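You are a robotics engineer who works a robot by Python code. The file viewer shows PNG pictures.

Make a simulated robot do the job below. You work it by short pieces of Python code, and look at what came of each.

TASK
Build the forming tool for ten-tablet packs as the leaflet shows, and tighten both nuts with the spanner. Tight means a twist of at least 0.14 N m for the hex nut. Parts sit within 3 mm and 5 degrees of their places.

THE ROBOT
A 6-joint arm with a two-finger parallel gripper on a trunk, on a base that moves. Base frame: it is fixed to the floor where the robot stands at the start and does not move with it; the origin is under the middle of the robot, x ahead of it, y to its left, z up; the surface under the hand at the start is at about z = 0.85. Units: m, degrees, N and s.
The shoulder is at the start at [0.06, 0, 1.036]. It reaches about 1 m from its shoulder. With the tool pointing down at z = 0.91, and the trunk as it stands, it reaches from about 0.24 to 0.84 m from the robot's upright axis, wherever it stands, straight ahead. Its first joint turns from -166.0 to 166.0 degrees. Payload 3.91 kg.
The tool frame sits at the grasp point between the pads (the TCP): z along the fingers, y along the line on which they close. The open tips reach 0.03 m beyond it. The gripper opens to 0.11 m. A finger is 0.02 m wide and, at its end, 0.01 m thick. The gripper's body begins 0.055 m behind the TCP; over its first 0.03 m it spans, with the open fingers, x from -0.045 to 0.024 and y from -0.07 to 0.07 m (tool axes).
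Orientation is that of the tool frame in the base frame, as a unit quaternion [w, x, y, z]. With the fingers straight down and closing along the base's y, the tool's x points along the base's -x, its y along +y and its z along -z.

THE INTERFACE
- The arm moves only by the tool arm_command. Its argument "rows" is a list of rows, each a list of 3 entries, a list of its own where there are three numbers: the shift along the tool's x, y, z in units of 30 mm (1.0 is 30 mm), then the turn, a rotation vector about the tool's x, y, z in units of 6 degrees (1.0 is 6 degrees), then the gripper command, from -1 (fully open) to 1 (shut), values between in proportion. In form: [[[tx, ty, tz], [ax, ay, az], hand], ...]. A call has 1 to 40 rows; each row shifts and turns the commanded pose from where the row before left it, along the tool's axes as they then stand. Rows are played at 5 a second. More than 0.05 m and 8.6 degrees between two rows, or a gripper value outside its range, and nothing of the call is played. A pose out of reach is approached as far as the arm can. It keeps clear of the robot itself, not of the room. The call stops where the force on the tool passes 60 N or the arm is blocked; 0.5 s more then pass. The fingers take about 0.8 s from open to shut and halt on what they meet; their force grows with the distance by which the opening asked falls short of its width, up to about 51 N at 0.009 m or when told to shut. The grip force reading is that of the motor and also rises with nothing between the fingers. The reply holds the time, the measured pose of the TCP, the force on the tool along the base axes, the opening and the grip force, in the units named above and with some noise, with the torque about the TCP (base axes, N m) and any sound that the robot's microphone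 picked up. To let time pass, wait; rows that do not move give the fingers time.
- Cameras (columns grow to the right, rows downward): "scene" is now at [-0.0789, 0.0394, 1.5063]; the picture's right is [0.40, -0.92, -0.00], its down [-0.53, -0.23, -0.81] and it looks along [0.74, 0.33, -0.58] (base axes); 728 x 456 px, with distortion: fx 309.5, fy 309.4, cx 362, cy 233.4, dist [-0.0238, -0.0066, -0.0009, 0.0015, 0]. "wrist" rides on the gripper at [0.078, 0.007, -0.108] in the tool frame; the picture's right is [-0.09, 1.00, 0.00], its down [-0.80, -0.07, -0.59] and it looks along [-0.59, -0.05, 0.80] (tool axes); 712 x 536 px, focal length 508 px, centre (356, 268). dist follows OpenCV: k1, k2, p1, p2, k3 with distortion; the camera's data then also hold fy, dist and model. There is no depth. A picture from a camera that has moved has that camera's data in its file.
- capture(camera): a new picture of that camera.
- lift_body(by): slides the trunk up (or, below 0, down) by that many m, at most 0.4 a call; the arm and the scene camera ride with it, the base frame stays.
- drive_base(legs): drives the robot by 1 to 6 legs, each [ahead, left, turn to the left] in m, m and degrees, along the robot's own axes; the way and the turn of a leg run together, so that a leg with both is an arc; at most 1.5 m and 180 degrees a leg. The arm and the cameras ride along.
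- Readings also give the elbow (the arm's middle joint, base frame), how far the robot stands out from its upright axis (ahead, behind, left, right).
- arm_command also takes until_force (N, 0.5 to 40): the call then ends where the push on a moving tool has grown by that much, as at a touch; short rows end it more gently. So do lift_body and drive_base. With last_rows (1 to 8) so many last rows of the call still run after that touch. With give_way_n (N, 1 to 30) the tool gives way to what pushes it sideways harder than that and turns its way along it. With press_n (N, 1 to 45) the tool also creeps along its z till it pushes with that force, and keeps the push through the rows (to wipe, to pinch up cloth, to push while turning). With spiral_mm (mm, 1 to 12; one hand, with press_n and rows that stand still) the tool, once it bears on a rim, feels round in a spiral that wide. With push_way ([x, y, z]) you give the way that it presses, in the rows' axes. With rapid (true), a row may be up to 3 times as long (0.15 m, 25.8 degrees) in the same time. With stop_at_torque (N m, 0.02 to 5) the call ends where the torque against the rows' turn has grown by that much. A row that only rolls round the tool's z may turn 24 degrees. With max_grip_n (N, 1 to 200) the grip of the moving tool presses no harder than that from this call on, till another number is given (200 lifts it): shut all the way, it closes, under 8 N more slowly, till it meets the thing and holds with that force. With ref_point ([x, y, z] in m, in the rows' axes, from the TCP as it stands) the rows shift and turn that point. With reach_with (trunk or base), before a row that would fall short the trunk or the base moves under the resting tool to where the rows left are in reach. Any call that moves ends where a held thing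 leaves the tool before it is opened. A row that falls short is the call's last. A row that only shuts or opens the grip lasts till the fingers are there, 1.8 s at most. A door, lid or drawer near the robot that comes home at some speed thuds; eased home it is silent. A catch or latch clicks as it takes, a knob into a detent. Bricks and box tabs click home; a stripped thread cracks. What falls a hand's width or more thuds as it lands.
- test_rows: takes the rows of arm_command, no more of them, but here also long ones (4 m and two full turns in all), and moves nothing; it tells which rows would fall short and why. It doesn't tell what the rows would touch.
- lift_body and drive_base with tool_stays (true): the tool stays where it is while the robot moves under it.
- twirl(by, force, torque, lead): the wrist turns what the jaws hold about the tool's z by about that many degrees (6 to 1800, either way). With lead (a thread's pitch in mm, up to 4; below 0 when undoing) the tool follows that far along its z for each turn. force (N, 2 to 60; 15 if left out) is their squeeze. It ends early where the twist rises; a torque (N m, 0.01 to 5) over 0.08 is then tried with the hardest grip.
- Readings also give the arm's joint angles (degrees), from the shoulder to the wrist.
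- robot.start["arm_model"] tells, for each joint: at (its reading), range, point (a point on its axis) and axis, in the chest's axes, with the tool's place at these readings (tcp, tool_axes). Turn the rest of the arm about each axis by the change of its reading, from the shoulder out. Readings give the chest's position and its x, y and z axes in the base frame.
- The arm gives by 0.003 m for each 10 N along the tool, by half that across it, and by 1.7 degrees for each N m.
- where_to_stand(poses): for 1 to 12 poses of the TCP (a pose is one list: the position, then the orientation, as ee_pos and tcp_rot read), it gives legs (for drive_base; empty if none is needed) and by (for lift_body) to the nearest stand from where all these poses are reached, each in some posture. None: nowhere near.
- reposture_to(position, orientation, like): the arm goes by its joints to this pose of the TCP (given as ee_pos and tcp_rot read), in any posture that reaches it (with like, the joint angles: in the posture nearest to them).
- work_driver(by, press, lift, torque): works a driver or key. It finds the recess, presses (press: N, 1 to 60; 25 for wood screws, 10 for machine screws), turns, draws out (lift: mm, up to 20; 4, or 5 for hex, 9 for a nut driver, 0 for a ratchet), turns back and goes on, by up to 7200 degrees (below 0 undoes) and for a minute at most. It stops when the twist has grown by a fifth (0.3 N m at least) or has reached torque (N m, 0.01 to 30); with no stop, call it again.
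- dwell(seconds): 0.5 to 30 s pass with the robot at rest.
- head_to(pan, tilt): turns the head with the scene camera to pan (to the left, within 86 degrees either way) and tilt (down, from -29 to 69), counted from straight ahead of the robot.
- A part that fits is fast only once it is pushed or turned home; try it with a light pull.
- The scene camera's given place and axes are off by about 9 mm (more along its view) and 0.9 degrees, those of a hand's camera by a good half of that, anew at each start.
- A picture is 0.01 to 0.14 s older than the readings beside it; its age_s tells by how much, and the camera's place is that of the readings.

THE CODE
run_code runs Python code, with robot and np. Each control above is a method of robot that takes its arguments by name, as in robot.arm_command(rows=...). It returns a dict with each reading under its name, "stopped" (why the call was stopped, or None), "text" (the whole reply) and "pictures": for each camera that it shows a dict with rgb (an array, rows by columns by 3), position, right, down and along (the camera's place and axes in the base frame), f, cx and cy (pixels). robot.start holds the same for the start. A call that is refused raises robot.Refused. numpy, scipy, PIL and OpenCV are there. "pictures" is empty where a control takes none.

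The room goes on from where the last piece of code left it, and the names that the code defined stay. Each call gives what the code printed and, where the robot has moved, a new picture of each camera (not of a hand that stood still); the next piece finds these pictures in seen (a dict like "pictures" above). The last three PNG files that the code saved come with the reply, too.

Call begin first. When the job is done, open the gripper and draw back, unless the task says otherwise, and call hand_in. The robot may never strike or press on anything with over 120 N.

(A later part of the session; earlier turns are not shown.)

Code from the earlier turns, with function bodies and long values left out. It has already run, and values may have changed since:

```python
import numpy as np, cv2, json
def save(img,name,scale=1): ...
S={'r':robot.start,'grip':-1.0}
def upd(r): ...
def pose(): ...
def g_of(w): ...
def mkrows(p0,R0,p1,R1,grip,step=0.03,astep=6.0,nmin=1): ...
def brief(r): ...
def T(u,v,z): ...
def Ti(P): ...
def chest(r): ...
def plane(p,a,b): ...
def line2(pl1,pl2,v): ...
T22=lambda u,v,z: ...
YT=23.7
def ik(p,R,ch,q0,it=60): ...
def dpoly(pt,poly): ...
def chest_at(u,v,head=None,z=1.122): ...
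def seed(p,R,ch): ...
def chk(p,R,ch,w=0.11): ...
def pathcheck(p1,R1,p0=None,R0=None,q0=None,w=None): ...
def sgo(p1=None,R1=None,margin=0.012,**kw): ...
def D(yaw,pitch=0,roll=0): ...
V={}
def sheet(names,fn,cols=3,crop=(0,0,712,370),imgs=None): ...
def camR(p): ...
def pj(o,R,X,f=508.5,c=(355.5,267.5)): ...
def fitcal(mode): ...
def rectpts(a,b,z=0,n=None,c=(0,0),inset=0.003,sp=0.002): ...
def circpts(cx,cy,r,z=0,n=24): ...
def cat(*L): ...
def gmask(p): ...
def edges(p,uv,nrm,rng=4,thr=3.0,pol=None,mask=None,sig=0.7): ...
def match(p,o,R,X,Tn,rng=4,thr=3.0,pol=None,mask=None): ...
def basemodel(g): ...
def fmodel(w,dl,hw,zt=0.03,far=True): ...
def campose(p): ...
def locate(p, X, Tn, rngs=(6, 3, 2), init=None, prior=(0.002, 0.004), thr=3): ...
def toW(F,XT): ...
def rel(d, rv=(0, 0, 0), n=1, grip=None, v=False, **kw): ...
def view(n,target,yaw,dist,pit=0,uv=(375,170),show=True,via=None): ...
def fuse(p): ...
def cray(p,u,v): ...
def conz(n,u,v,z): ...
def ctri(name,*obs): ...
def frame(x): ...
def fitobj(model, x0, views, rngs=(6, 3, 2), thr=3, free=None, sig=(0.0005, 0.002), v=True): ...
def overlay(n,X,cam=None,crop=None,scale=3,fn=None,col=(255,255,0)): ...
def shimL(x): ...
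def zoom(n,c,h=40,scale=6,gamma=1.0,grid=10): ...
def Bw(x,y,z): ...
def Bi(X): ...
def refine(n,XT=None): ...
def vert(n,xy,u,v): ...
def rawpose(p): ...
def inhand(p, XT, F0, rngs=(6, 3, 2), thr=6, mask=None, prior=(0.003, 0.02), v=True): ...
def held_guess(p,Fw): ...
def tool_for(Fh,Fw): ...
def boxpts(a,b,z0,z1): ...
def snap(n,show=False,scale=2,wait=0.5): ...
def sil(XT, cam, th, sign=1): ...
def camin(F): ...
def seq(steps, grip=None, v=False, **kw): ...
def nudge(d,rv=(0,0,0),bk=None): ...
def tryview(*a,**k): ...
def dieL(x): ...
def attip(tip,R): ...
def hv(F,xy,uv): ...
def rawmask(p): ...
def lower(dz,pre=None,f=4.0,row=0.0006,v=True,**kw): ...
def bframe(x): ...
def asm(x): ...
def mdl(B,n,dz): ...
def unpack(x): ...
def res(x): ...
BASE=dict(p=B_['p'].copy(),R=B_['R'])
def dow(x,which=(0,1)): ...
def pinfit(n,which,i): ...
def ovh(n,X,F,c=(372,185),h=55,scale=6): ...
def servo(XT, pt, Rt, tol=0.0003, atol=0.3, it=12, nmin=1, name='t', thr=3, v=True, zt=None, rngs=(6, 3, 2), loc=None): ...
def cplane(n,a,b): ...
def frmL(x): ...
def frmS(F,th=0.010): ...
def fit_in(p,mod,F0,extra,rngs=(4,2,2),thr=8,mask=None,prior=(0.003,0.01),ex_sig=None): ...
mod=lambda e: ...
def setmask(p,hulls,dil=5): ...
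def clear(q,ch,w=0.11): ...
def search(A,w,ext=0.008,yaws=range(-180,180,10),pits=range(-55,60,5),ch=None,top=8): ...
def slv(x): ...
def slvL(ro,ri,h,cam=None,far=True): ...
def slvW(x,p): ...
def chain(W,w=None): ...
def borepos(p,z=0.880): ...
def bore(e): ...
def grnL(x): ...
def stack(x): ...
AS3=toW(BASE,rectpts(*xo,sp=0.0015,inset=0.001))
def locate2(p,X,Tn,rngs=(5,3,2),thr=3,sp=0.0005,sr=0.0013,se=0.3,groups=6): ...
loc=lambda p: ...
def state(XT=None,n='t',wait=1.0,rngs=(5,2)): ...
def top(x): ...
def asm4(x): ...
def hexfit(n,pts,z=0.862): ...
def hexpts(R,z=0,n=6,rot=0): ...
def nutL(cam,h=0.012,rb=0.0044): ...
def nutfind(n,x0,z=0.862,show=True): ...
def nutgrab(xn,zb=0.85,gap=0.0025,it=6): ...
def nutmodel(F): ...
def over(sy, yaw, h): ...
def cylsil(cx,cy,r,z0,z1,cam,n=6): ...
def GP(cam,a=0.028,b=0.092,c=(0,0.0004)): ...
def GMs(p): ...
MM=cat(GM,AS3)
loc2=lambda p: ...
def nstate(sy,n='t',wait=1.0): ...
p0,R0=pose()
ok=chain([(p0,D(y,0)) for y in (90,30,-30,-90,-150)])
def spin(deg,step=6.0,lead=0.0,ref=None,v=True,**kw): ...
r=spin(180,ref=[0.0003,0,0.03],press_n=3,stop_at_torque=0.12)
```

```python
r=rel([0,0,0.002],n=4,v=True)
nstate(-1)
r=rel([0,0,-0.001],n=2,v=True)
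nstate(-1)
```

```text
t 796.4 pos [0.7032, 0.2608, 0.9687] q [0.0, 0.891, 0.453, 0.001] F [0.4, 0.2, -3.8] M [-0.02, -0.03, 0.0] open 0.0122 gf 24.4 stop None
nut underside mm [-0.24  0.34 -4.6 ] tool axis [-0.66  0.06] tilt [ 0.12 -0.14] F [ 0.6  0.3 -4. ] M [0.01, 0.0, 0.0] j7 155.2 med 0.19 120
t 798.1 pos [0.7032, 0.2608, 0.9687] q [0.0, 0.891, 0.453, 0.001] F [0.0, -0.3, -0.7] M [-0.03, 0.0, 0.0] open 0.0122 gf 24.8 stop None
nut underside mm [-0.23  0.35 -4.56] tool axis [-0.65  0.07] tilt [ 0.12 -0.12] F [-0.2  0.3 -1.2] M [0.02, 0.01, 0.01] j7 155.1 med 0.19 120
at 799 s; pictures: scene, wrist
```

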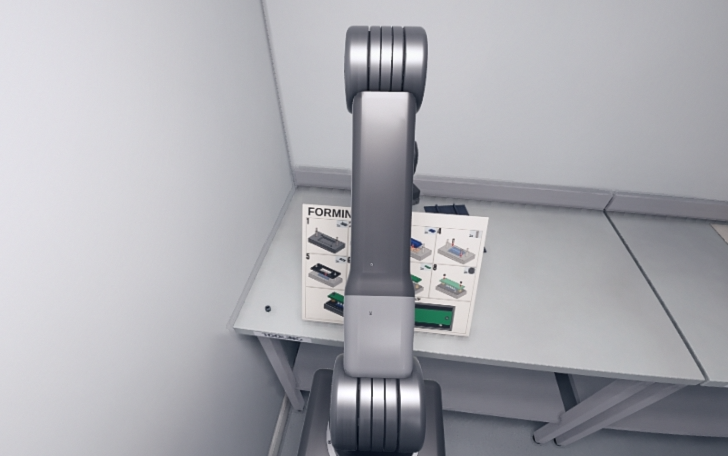

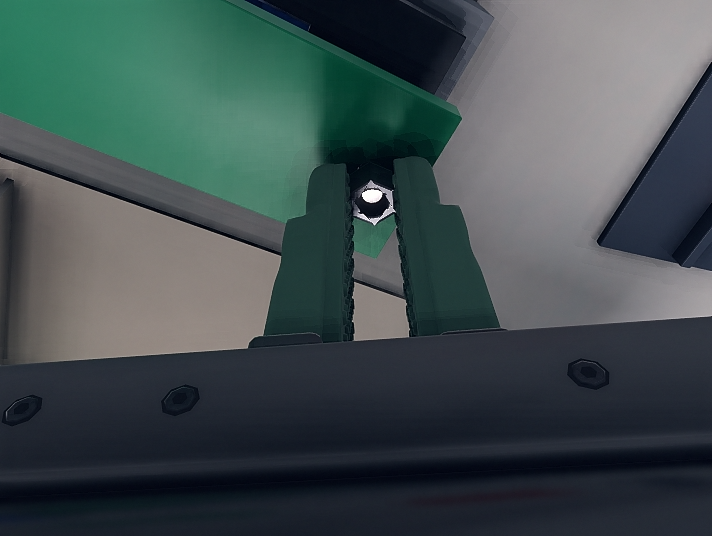

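```python
def MMs(p):
    cam=Bi(campose(p)[0]);return cat(toW(BASE,sil(rectpts(0.028,0.092,0.050,c=(0,0.0004)),cam,0.010)),AS3)
loc3=lambda p:locate2(p,*MMs(p),rngs=(4,2,2))
def nstate(sy,n='t',wait=1.0):
    p=snap(n,wait=wait);c,x,m,k=loc3(p);p['tp'],p['tR']=c[2],c[3]
    ax=Bi(p['tp']+p['tR']@np.array([0,0,0.0335]))-[0,sy*0.076,0.060]
    Rr=BASE['R'].T@p['tR']
    print('tool axis mm',np.round(ax*1000,2),'tilt',np.round(np.degrees(Rr[:2,2]),2),'yaw',round(yawof(p['tR']),1),'F',np.round(BASE['R'].T@np.array(S['r']['mean force']),1),'M',S['r']['moment'],'open',S['r']['opening'],'med',round(m,2),k)
    return ax
def yawof(R): return (np.degrees(np.arctan2(-R[1,0],-R[0,0]))-YT+180)%360-180
def stroke(sy,depth,y0=150,deg=300,g=10,tq=0.07,step=7.5):
    # depth: nut's underside below the stud's tip
    rel([0,0,0],grip=g_of(0.024),max_grip_n=200)
    back=(y0-yawof(pose()[1]))
    spin(-back,step=15,v=False)
    p=servo(None or MM,Bw(0,sy*0.076,0.060-depth+0.0335),D(y0,0),tol=0.00035,atol=0.5,it=5,loc=loc3,zt=0.0007,v=False)
    rel([0,0,0],grip=1,max_grip_n=g);a0=nstate(sy,'s0',0.6)
    r=spin(deg,step=step,lead=0.00125,stop_at_torque=tq,v=False);print('   ',r['stopped'],[l for l in r['text'].split('\n') if 'sound' in l or 'hear' in l])
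    a1=nstate(sy,'s1',0.6);return r,a0,a1
depth=0.0044
r,a0,a1=stroke(-1,depth)
sheet(None,'o.png',2,imgs=[zoom('s0',(372,185),55,6),zoom('s1',(372,185),55,6)])
```

```text
tool axis mm [-1.24  0.46 -4.8 ] tilt [ 0.09 -0.18] yaw 149.6 F [-1.2 -2.1  0.1] M [-0.01, 0.02, -0.01] open 0.013 med 0.35 276
    None []
tool axis mm [ 0.9  -0.55 -6.8 ] tilt [-0.01 -0.5 ] yaw -150.4 F [-1.6 -3.3 -0.1] M [-0.07, 0.04, 0.02] open 0.013 med 0.09 74
at 821 s; pictures: scene, wrist, o.png
```

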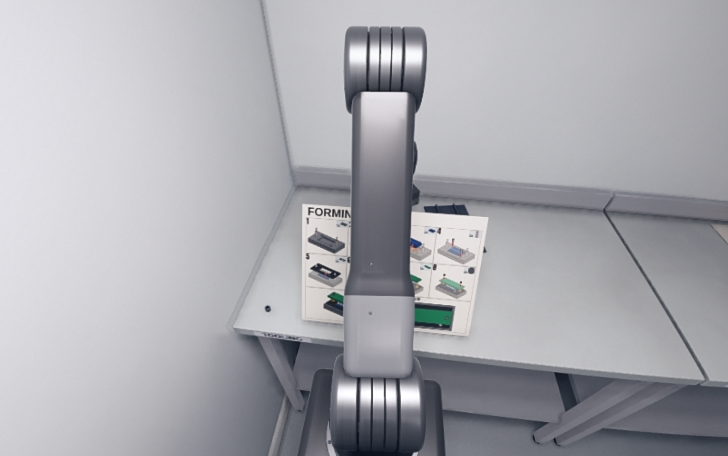

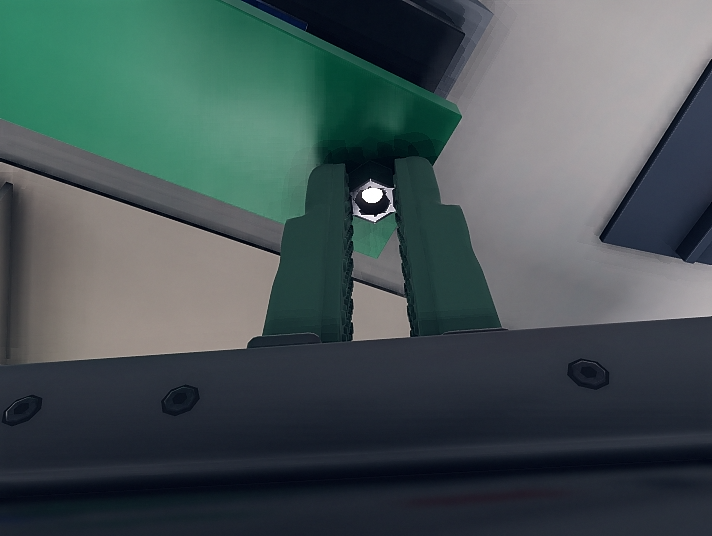

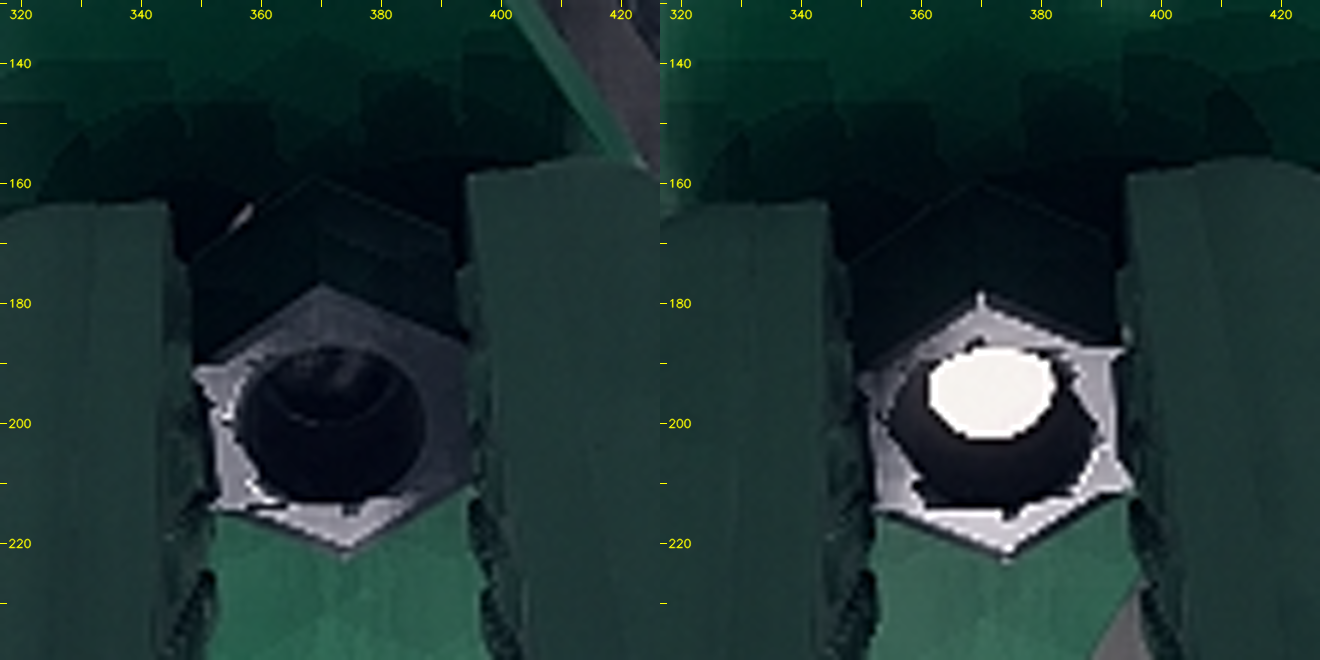

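```python
loc3=loc2
ims=[]
for k in range(2):
    depth+=0.00104
    r,a0,a1=stroke(-1,depth)
    ims+=[zoom('s0',(372,185),55,6),zoom('s1',(372,185),55,6)]
    if r['stopped']: break
sheet(None,'o.png',2,imgs=ims);print(depth)
```

```text
tool axis mm [-0.78  0.31 -5.41] tilt [ 0.42 -0.27] yaw 150.3 F [0.3 0.2 1.9] M [-0.01, -0.04, 0.01] open 0.0122 med 0.23 251
    None []
tool axis mm [-1.21 -0.24 -6.59] tilt [-0.25 -0.27] yaw -149.9 F [-3.2  2.5  0.3] M [0.03, 0.08, -0.02] open 0.0126 med 0.14 120
tool axis mm [ 0.43 -0.44 -6.47] tilt [-0.09 -0.1 ] yaw 149.9 F [ 0.5  0.3 -0. ] M [0.03, -0.06, 0.02] open 0.0126 med 0.18 259
    None []
tool axis mm [-0.26  0.21 -8.04] tilt [-0.02 -0.17] yaw -150.3 F [-0.9  4.9 -0.1] M [0.11, 0.05, 0.02] open 0.0126 med 0.18 123
0.0064800000000000005
at 865 s; pictures: scene, wrist, o.png
```

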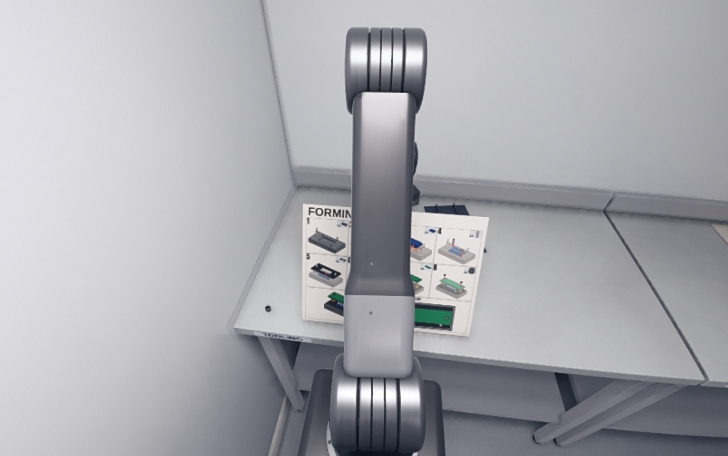

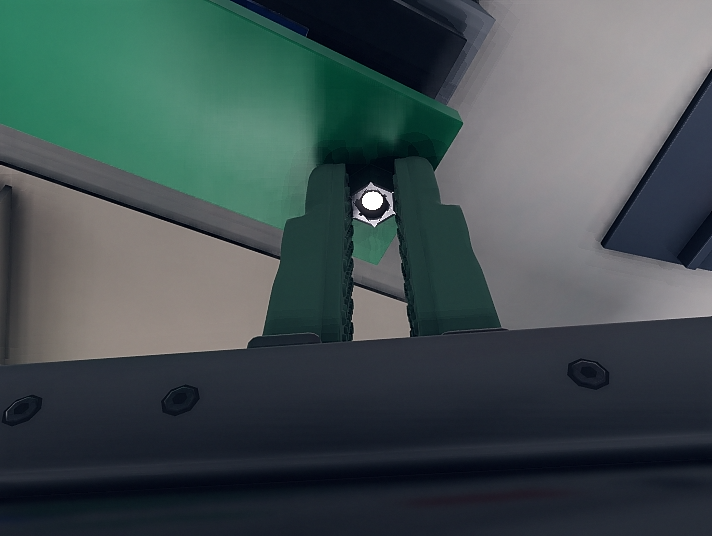

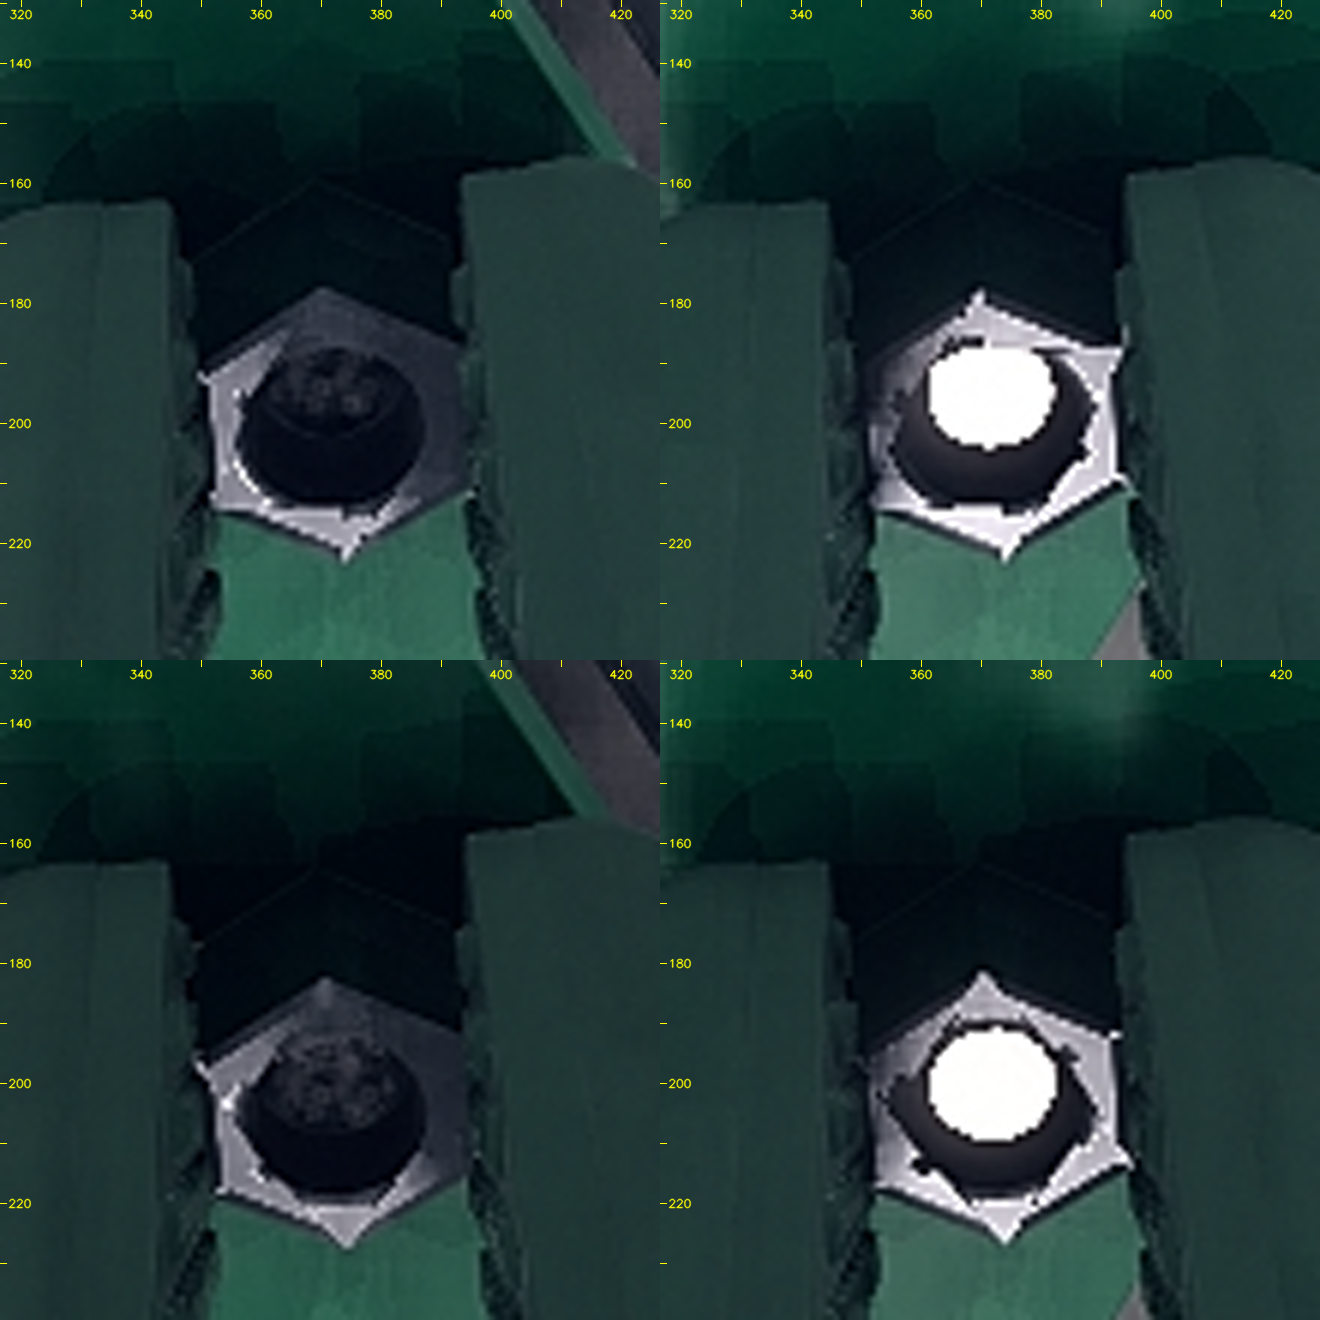

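```python
ims=[]
for k in range(2):
    depth+=0.00104
    r,a0,a1=stroke(-1,depth,g=(10 if k==0 else 6),tq=0.06)
    ims+=[zoom('s0',(372,185),55,6),zoom('s1',(372,185),55,6)]
    if r['stopped']: break
sheet(None,'o.png',2,imgs=ims);print(depth)
```

```text
tool axis mm [-0.09 -0.13 -6.91] tilt [ 0.11 -0.23] yaw 149.9 F [-3.6 -0.7  2.6] M [-0.1, 0.04, -0.01] open 0.0127 med 0.22 260
    stopped in row 27: the torque grew by the amount asked; the commanded pose is now the measured one []
tool axis mm [ 0.02 -0.49 -9.33] tilt [-0.24 -0.34] yaw -47.0 F [-0.6 -0.1  0.5] M [-0.01, -0.01, -0.03] open 0.0127 med 0.15 88
0.007520000000000001
at 883 s; pictures: scene, wrist, o.png
```

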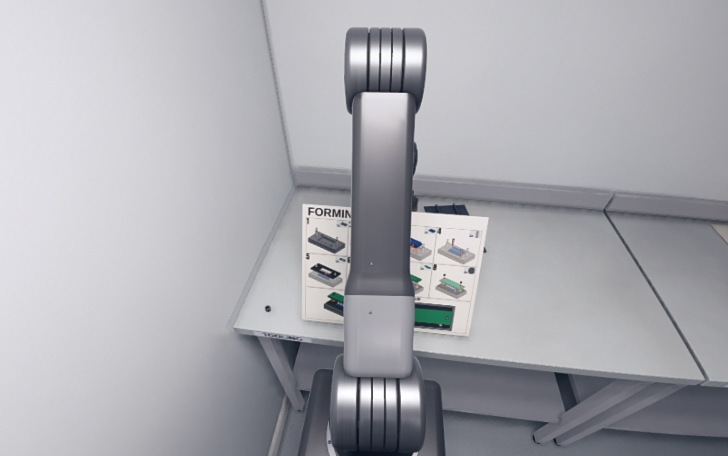

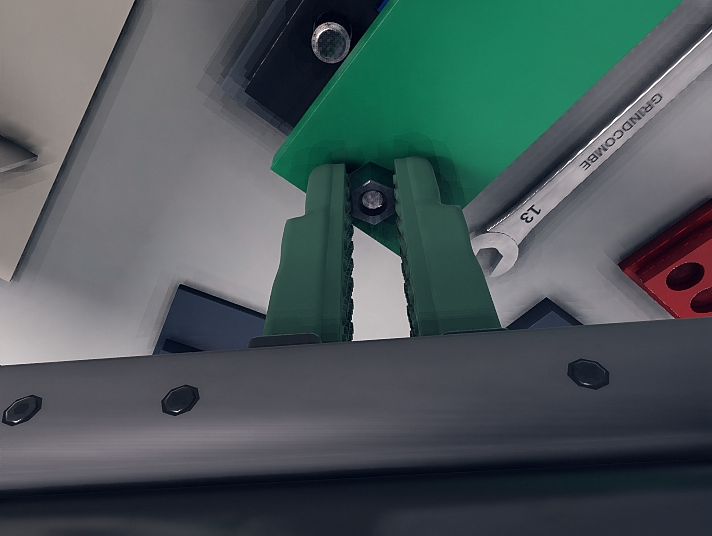

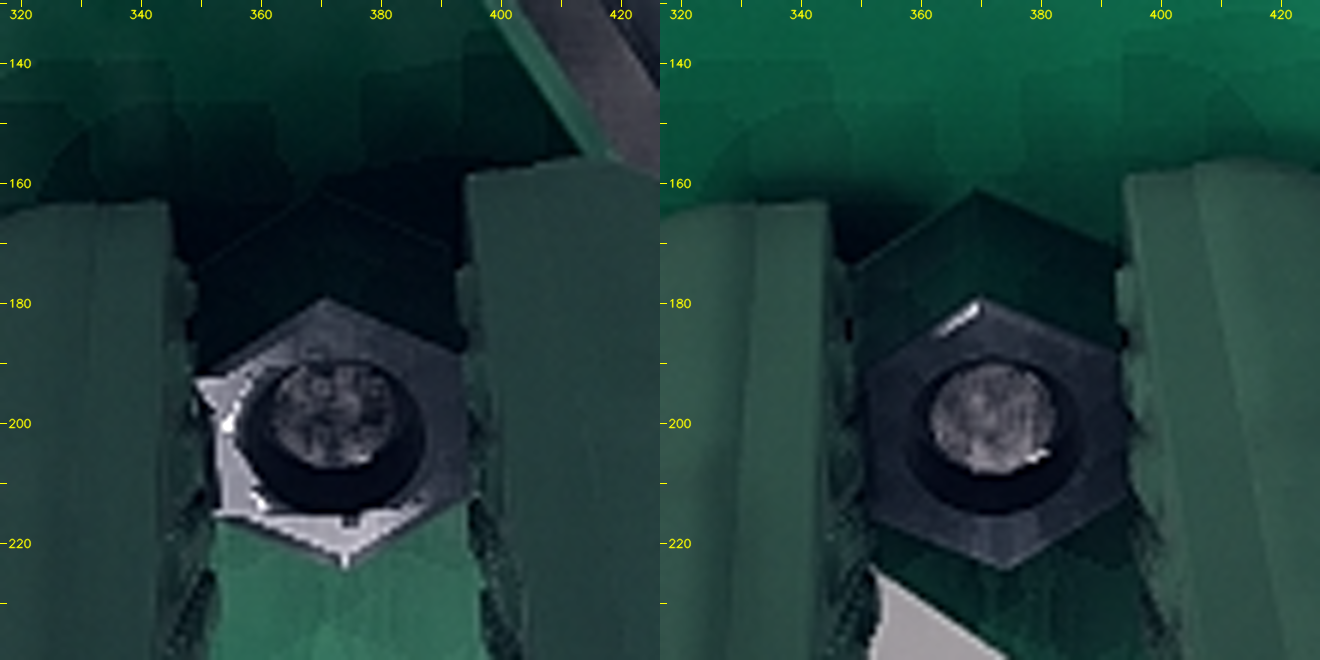

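```python
def wrench(n=8):
    F=[];M=[]
    for i in range(n):
        r=upd(robot.dwell(seconds=0.5));F.append(r['mean force']);M.append(r['moment'])
    return np.mean(F,0),np.mean(M,0),np.std(M,0)
print(wrench())
for k in range(3):
    spin(3,step=1.5,v=False);F,M,s=wrench();print(round(yawof(pose()[1]),1),S['r']['opening'],np.round(F,1),np.round(M,3),np.round(s,3))
    if M[2]>0.06: break
p=snap('s1');save(zoom('s1',(372,195),40,12),'o.png')
```

```text
(array([-0.1487, -0.2687,  0.0412]), array([-0.0012, -0.0125,  0.0037]), array([0.0176, 0.0238, 0.0229]))
-49.9 0.0127 [-0.1 -0.2 -0.1] [-0.003 -0.018  0.023] [0.023 0.033 0.02 ]
-52.9 0.0127 [-3.2 -1.8  2.2] [-0.044  0.046  0.019] [0.022 0.04  0.021]
-56.0 0.0127 [-3.2 -1.8  2.2] [-0.036  0.092  0.021] [0.029 0.038 0.02 ]
at 902 s; pictures: scene, wrist, o.png
```

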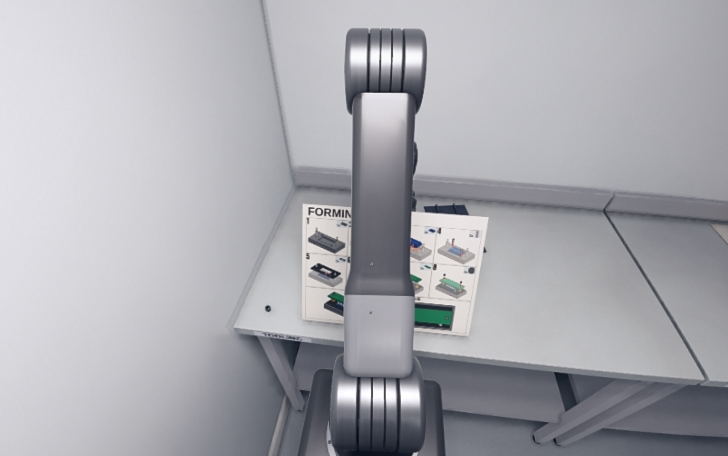

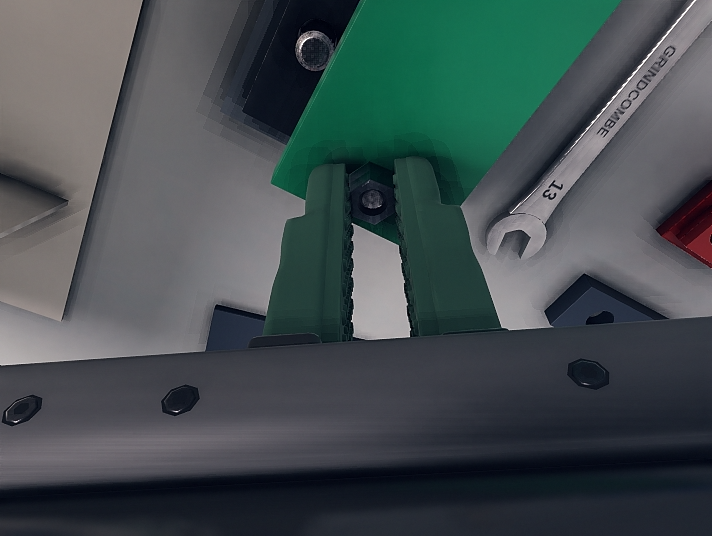

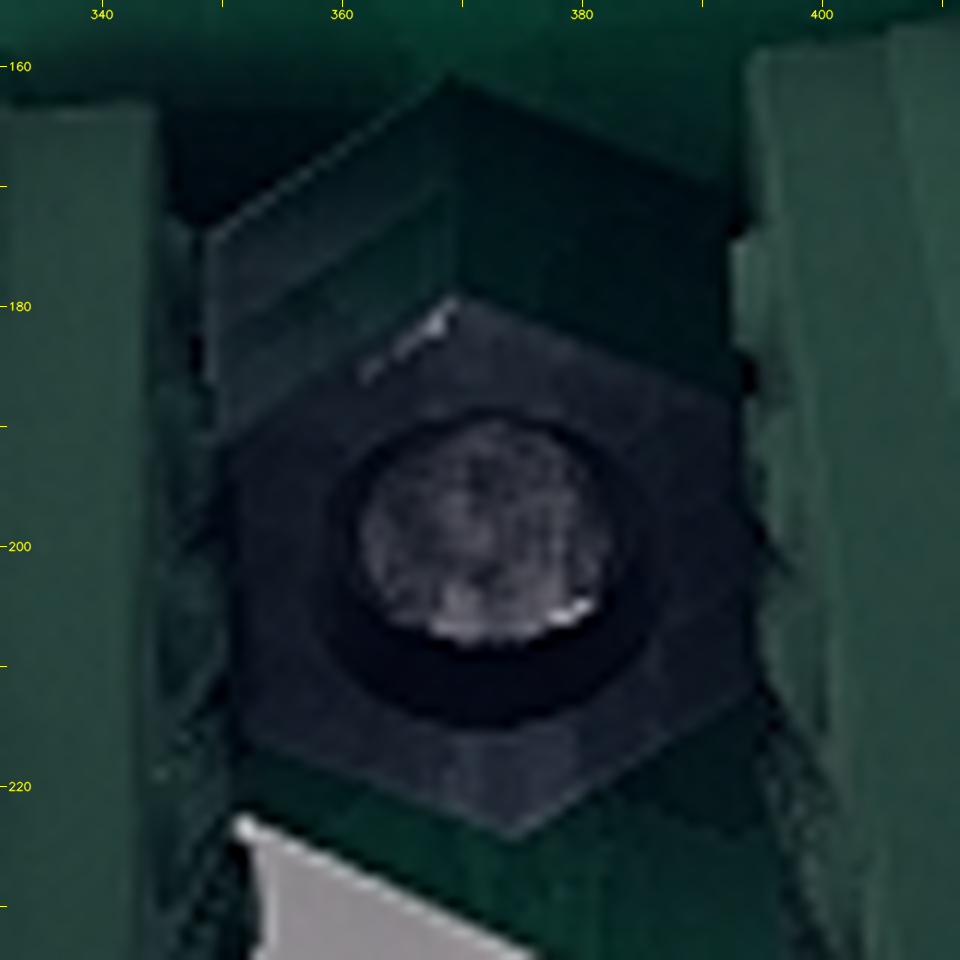

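```python
def creep(maxdeg,step=12,lim=0.055,n=4):
    done=0
    while done<maxdeg and S['r']['joint angles'][6]<160-step:
        spin(step,step=4,lead=0.00125,v=False);done+=step;F,M,s=wrench(n)
        if M[2]>lim-0.015: F,M2,s=wrench(8);M=(M*n+M2*8)/(n+8)
        print(round(yawof(pose()[1]),1),S['r']['opening'],np.round(F,1),np.round(M,3))
        if M[2]>lim: return True
    return False
print(creep(100))
p=snap('s1');save(zoom('s1',(372,195),40,12),'o.png')
```

```text
-68.0 0.0127 [ 0. -0. -0.] [-0.002 -0.02   0.02 ]
-80.2 0.0126 [2.5 1.5 1.5] [ 0.055 -0.115  0.028]
-92.1 0.0132 [-0.   0.1  2.1] [ 0.002 -0.017  0.035]
-103.9 0.0142 [0.4 0.  0. ] [0.002 0.005 0.02 ]
-116.0 0.0143 [ 0.3 -0.3  2.2] [0.01  0.012 0.008]
-128.1 0.0141 [ 2.3 -1.6  0.1] [-0.04  -0.018 -0.032]
-140.2 0.0131 [ 2.  -2.   0.2] [-0.05  -0.062 -0.035]
-151.7 0.0133 [ 0.2  0.4 -0. ] [-0.01  -0.008  0.035]
False
at 927 s; pictures: scene, wrist, o.png
```

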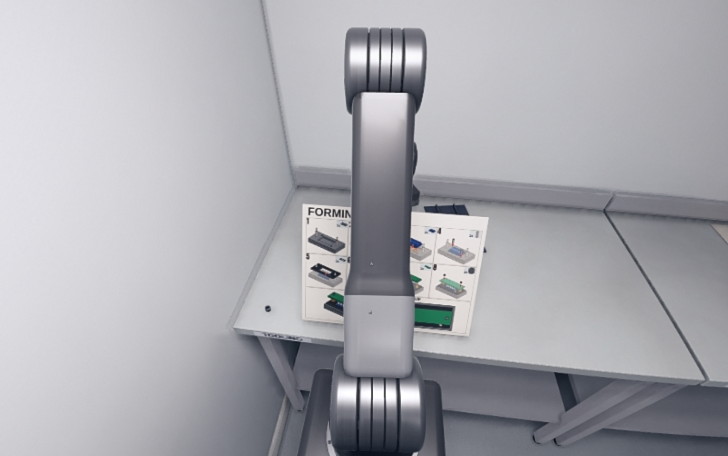

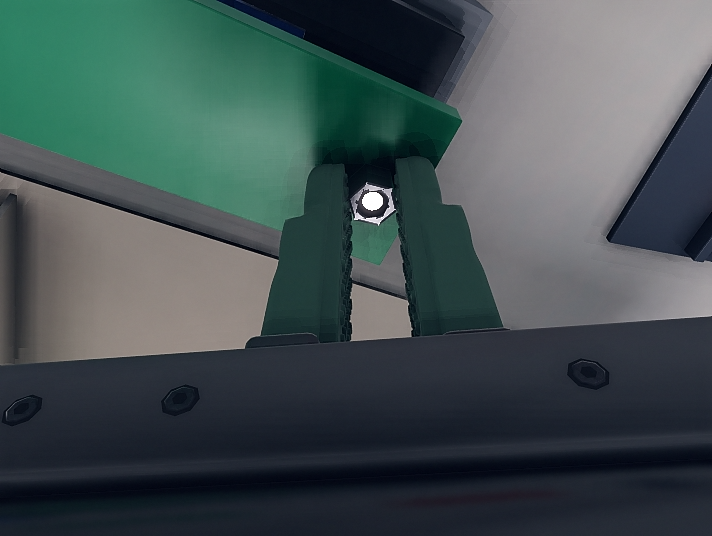

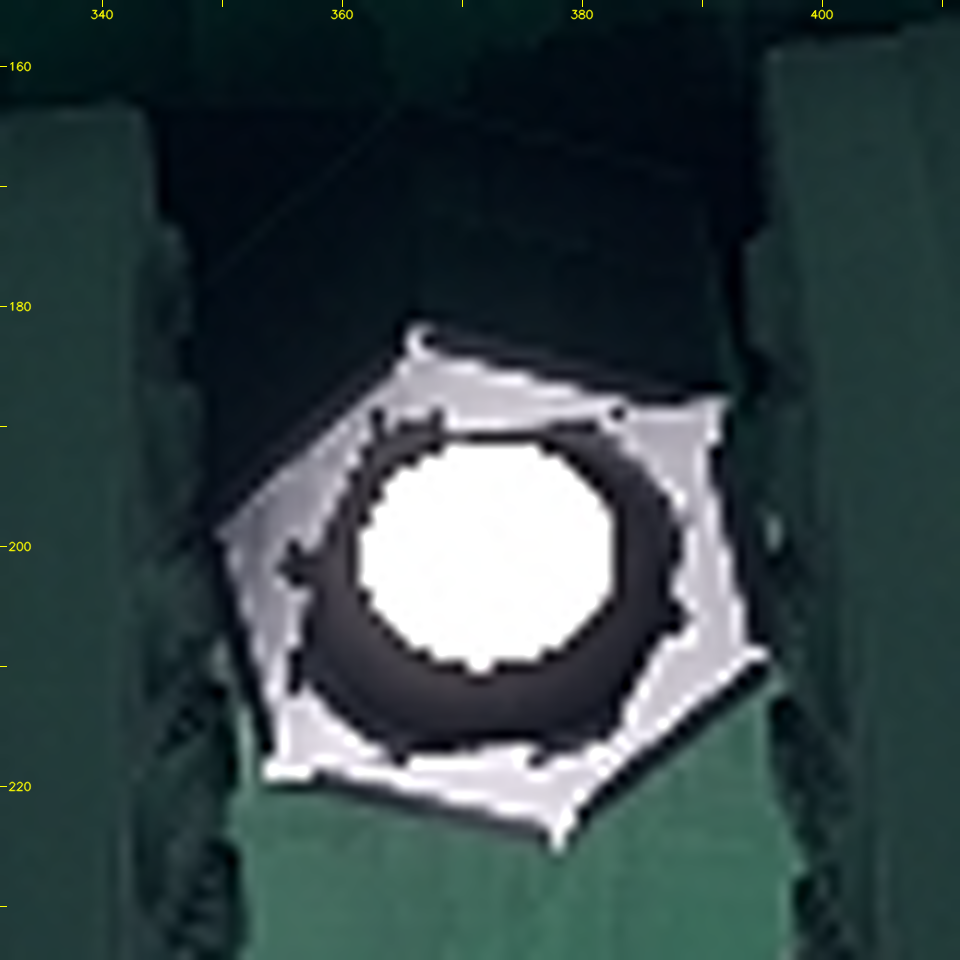

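```python
rel([0,0,0],grip=g_of(0.03),max_grip_n=200)
rel([0,0,0.03],n=2)
HELD=[]
spin(-150,step=12,v=False)
sR=Ti(Bw(0,-0.076,0.056))
tryview('r1',tuple(sR),90,0.19,pit=-25,uv=(372,110),show=False)
p=V['r1'];c=pj(*campose(p),Bw(0,-0.076,0.056))[0]
save(zoom('r1',c,45,10),'o.png')
```

```text
r1 [ 0.7543 -0.0597  1.0058] [7.0, 47.1, 0.0, 73.2, 27.4, 65.1, -109.1]
at 935 s; pictures: scene, wrist, o.png
```

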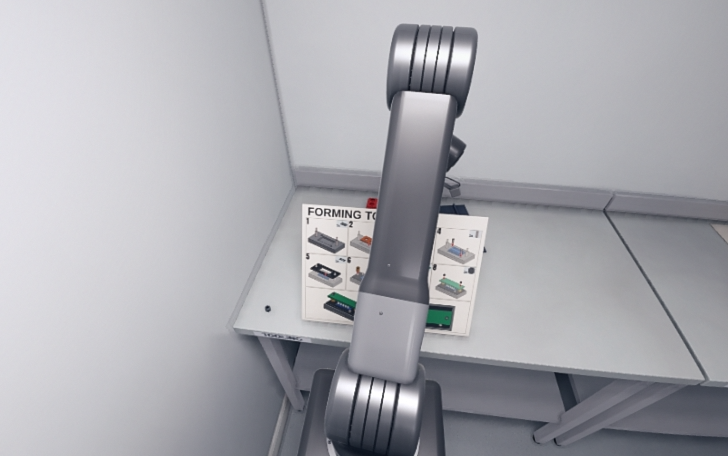

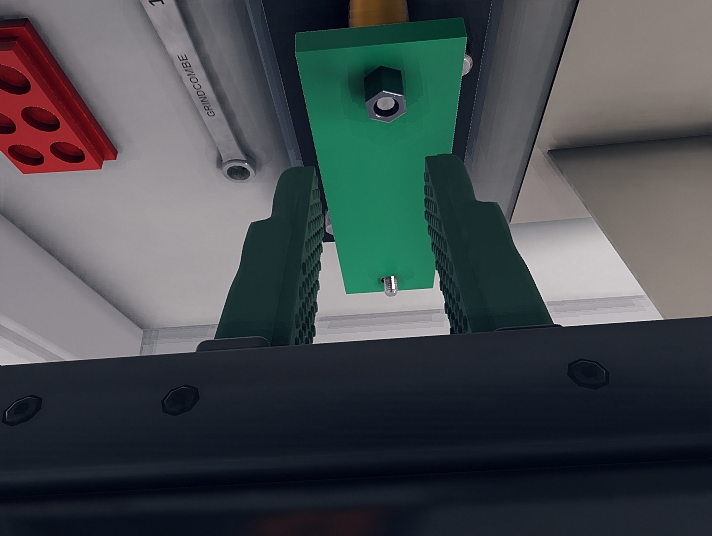

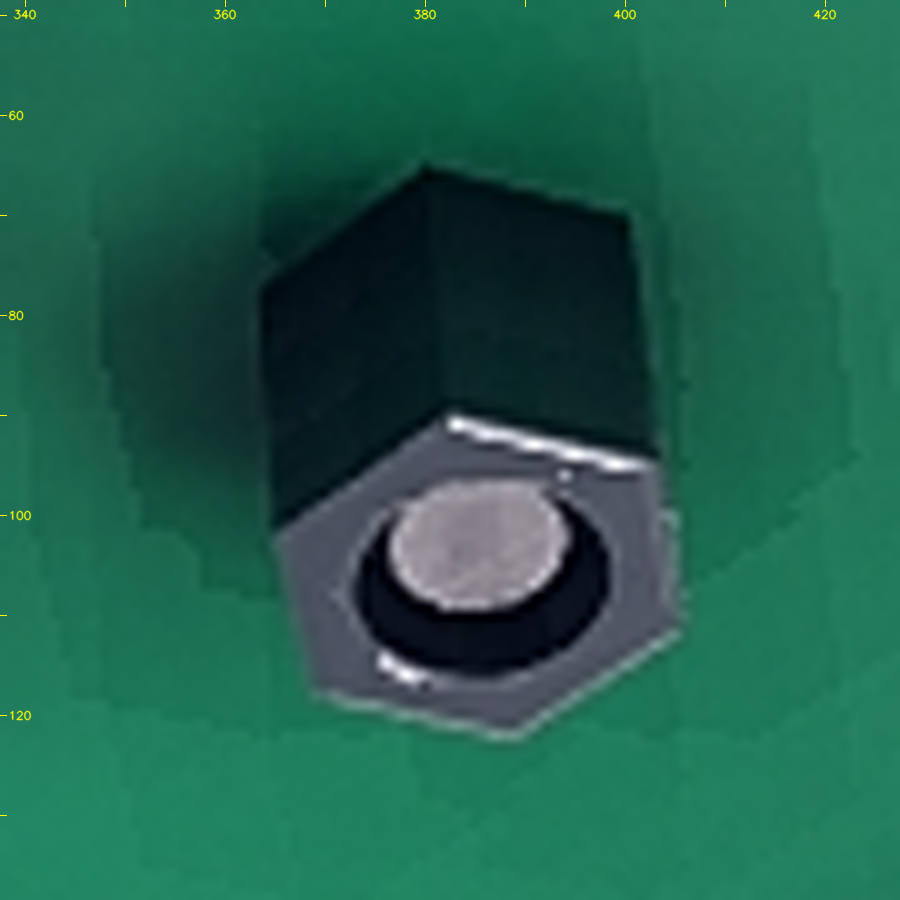

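```python
A1=T(0.479,0.2735,0.862)
out=search(A1,0.028,ext=0.009,yaws=[22+60*k for k in range(-3,3)],pits=range(-40,45,5),top=12)
```

```text
   0.028 82 -15 [-51.0, 47.0, 0.0, 109.0, 33.0, 14.0, -62.0] 0.029 5 0.028 4 0.082
   0.022 82 -20 [-47.0, 47.0, 0.0, 108.0, 54.0, 14.0, -86.0] 0.022 5 0.045 4 0.079
   0.018 82 -10 [-54.0, 47.0, 0.0, 109.0, 17.0, 16.0, -43.0] 0.033 5 0.018 4 0.084
   0.022 -158 40 [-49.0, 57.0, 0.0, 129.0, -155.0, 45.0, 4.0] 0.031 5 0.022 5 0.047
   0.019 -158 35 [-48.0, 54.0, 0.0, 128.0, -155.0, 36.0, 1.0] 0.029 5 0.019 5 0.054
   0.016 -158 30 [-46.0, 52.0, 0.0, 126.0, -153.0, 28.0, -2.0] 0.027 5 0.016 5 0.061
   0.014 -158 25 [-45.0, 50.0, 0.0, 124.0, -150.0, 20.0, -6.0] 0.026 5 0.014 5 0.066
   0.013 82 -25 [-41.0, 47.0, 0.0, 108.0, 75.0, 16.0, -111.0] 0.013 5 0.058 5 0.075
   0.008 82 -5 [-56.0, 48.0, 0.0, 108.0, 6.0, 20.0, -31.0] 0.036 5 0.008 4 0.086
   0.011 142 -20 [-45.0, 50.0, 0.0, 99.0, 33.0, 38.0, -124.0] 0.011 4 0.013 5 0.079
   0.011 -158 20 [-45.0, 49.0, 0.0, 123.0, -143.0, 13.0, -14.0] 0.025 5 0.011 5 0.072
   0.008 142 -15 [-48.0, 49.0, 0.0, 100.0, 27.0, 34.0, -117.0] 0.01 5 0.008 5 0.082
at 935 s; pictures: none, as the robot has not moved
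```

```python
ch0=chest(S['r']);print(Ti(ch0[0]))
for dz in (0,-0.1,-0.2):
  for du in (0,-0.12):
    ch=(ch0[0]+T(du,0,0)+[0,0,dz],ch0[1]);print('dz',dz,'du',du)
    out=search(A1,0.028,ext=0.009,yaws=[22+60*k for k in range(-3,3)],pits=range(-30,35,5),top=4,ch=ch)
```

```text
[ 0.1527 -0.0287  1.1136]
dz 0 du 0
   0.028 82 -15 [-51.0, 47.0, 0.0, 109.0, 33.0, 14.0, -62.0] 0.029 5 0.028 4 0.082
   0.022 82 -20 [-47.0, 47.0, 0.0, 108.0, 54.0, 14.0, -86.0] 0.022 5 0.045 4 0.079
   0.018 82 -10 [-54.0, 47.0, 0.0, 109.0, 17.0, 16.0, -43.0] 0.033 5 0.018 4 0.084
   0.016 -158 30 [-46.0, 52.0, 0.0, 126.0, -153.0, 28.0, -2.0] 0.027 5 0.016 5 0.061
dz 0 du -0.12
   0.028 82 -15 [-40.0, 52.0, 0.0, 94.0, 24.0, 25.0, -63.0] 0.029 5 0.028 4 0.082
   0.022 82 -20 [-37.0, 51.0, 0.0, 94.0, 36.0, 24.0, -76.0] 0.022 5 0.045 4 0.079
   0.013 82 -10 [-42.0, 52.0, 0.0, 93.0, 14.0, 28.0, -51.0] 0.033 5 0.013 4 0.084
   0.016 -158 30 [-33.0, 53.0, 0.0, 112.0, -159.0, 16.0, -11.0] 0.027 5 0.016 5 0.061
dz -0.1 du 0
   0.029 82 -15 [-53.0, 32.0, 0.0, 110.0, 17.0, 26.0, -43.0] 0.029 5 0.038 4 0.082
   0.025 82 -10 [-54.0, 32.0, 0.0, 109.0, 9.0, 30.0, -34.0] 0.033 5 0.025 4 0.084
   0.022 82 -20 [-50.0, 31.0, 0.0, 111.0, 27.0, 23.0, -55.0] 0.022 5 0.051 5 0.079
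   0.016 -158 30 [-50.0, 33.0, 0.0, 130.0, -124.0, 17.0, -29.0] 0.027 5 0.016 5 0.061
dz -0.1 du -0.12
   0.029 82 -15 [-40.0, 39.0, 0.0, 94.0, 17.0, 36.0, -54.0] 0.029 5 0.032 4 0.082
   0.022 82 -20 [-38.0, 39.0, 0.0, 95.0, 25.0, 34.0, -63.0] 0.022 5 0.048 4 0.079
   0.016 82 -10 [-42.0, 40.0, 0.0, 93.0, 10.0, 40.0, -47.0] 0.033 5 0.016 4 0.084
   0.016 -158 30 [-37.0, 38.0, 0.0, 117.0, -120.0, 9.0, -46.0] 0.027 5 0.016 5 0.061
dz -0.2 du 0
   0.029 82 -15 [-53.0, 19.0, 0.0, 106.0, 10.0, 42.0, -35.0] 0.029 5 0.043 5 0.082
   0.028 82 -10 [-54.0, 20.0, 0.0, 104.0, 6.0, 47.0, -31.0] 0.033 5 0.028 4 0.084
   0.022 82 -20 [-51.0, 17.0, 0.0, 108.0, 16.0, 38.0, -41.0] 0.022 5 0.051 5 0.079
   0.012 82 -5 [-56.0, 22.0, 0.0, 102.0, 3.0, 52.0, -27.0] 0.036 5 0.012 4 0.086
dz -0.2 du -0.12
   0.029 82 -15 [-40.0, 29.0, 0.0, 91.0, 13.0, 50.0, -49.0] 0.029 5 0.035 4 0.082
   0.022 82 -20 [-38.0, 28.0, 0.0, 92.0, 19.0, 47.0, -54.0] 0.022 5 0.051 5 0.079
   0.018 82 -10 [-42.0, 30.0, 0.0, 89.0, 8.0, 54.0, -44.0] 0.033 5 0.018 4 0.084
   0.016 -158 30 [-49.0, 25.0, 0.0, 111.0, -40.0, 21.0, -117.0] 0.027 5 0.016 5 0.061
at 935 s; pictures: none, as the robot has not moved
```

```python
R1g=D(82,-14)
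def liftcheck(q,ch,dz,w):
    out=[]
    for t in np.linspace(0,1,9):
        c=clear(q,(ch[0]+[0,0,dz*t],ch[1]),w);out.append((c['leaf'][0],c['left'][0],c['table']))
    return np.min(out,0)
WO=[(T(0.76,0.0,1.08),D(82,0)),(T(0.76,0.13,1.21),D(82,0)),(T(0.60,0.13,1.24),D(82,-5)),(T(0.50,0.16,1.23),D(82,-10)),(T(0.44,0.22,1.18),R1g),(T(0.45,0.25,1.09),R1g)]
ok=chain(WO);print(ok)
ch=chest(S['r']);q,e=ik(*WO[-1],ch,seed(*WO[-1],ch));print(np.round(q),liftcheck(q,ch,-0.13,0.03))
p0,R0=pose();rows=[]
for p1,R1 in WO: rows+=mkrows(p0,R0,p1,R1,S['grip'],step=0.1,astep=30);p0,R0=p1,R1
print(robot.test_rows(rows=rows)['text'])
```

```text
[0.76 0.   1.08] (0.069, 5) (0.239, 4) 0.208 0.0 [ -9.  40.   0.  74.  -0.  66. -72.]
[0.76 0.13 1.21] (0.085, 5) (0.113, 4) 0.208 0.0 [-22.  36.   0.  58.  -0.  86. -59.]
[0.6  0.13 1.24] (0.083, 5) (0.115, 4) 0.224 0.0 [-28.  14.   0.  83.   4.  80. -53.]
[0.5  0.16 1.23] (0.088, 5) (0.128, 4) 0.385 0.0 [-39.   2.   0.  97.   7.  74. -44.]
[0.44 0.22 1.18] (0.114, 5) (0.09, 5) 0.48 0.0 [-54.   2.   0. 106.   7.  60. -31.]
[0.45 0.25 1.09] (0.098, 5) (0.06, 5) 0.52 0.0 [-55.  14.   0. 110.   9.  43. -32.]
True
[-55.  14.   0. 110.   9.  43. -32.] [0.04 0.06 0.16]
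every row is in reach
at 935 s; pictures: scene, wrist
```

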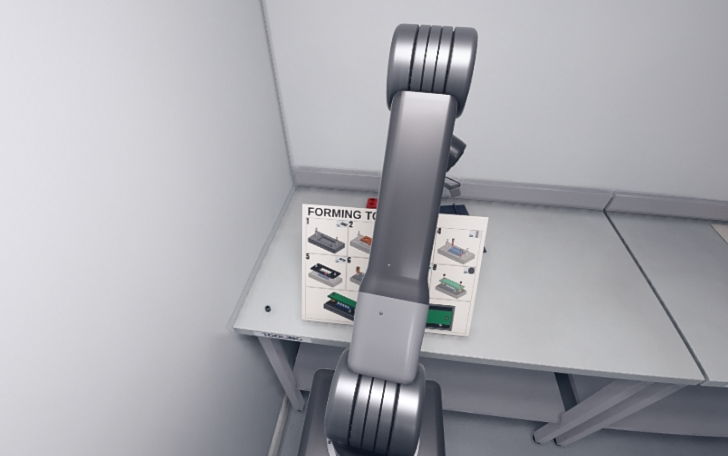

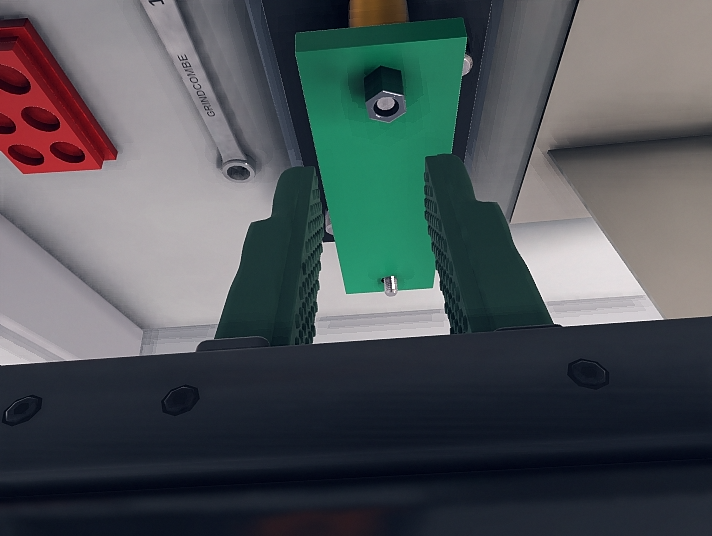

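```python
for p1,R1 in WO:
    r=sgo(p1,R1,v=False,step=0.025,astep=5)
    if r['stopped']: break
brief(r);print(r['joint angles'],r['chest position'])
p=snap('n',True)
```

```text
t 945.6 pos [0.3135, 0.4101, 1.0884] q [-0.076, 0.791, -0.599, -0.097] F [0.0, -0.4, 0.5] M [0.0, -0.02, 0.04] open 0.0302 gf 0.1 stop None
[-54.9, 14.4, 0.0, 110.5, 8.9, 42.7, -32.3] [0.1489, 0.0349, 1.1144]
at 946 s; pictures: scene, wrist, n.png
```

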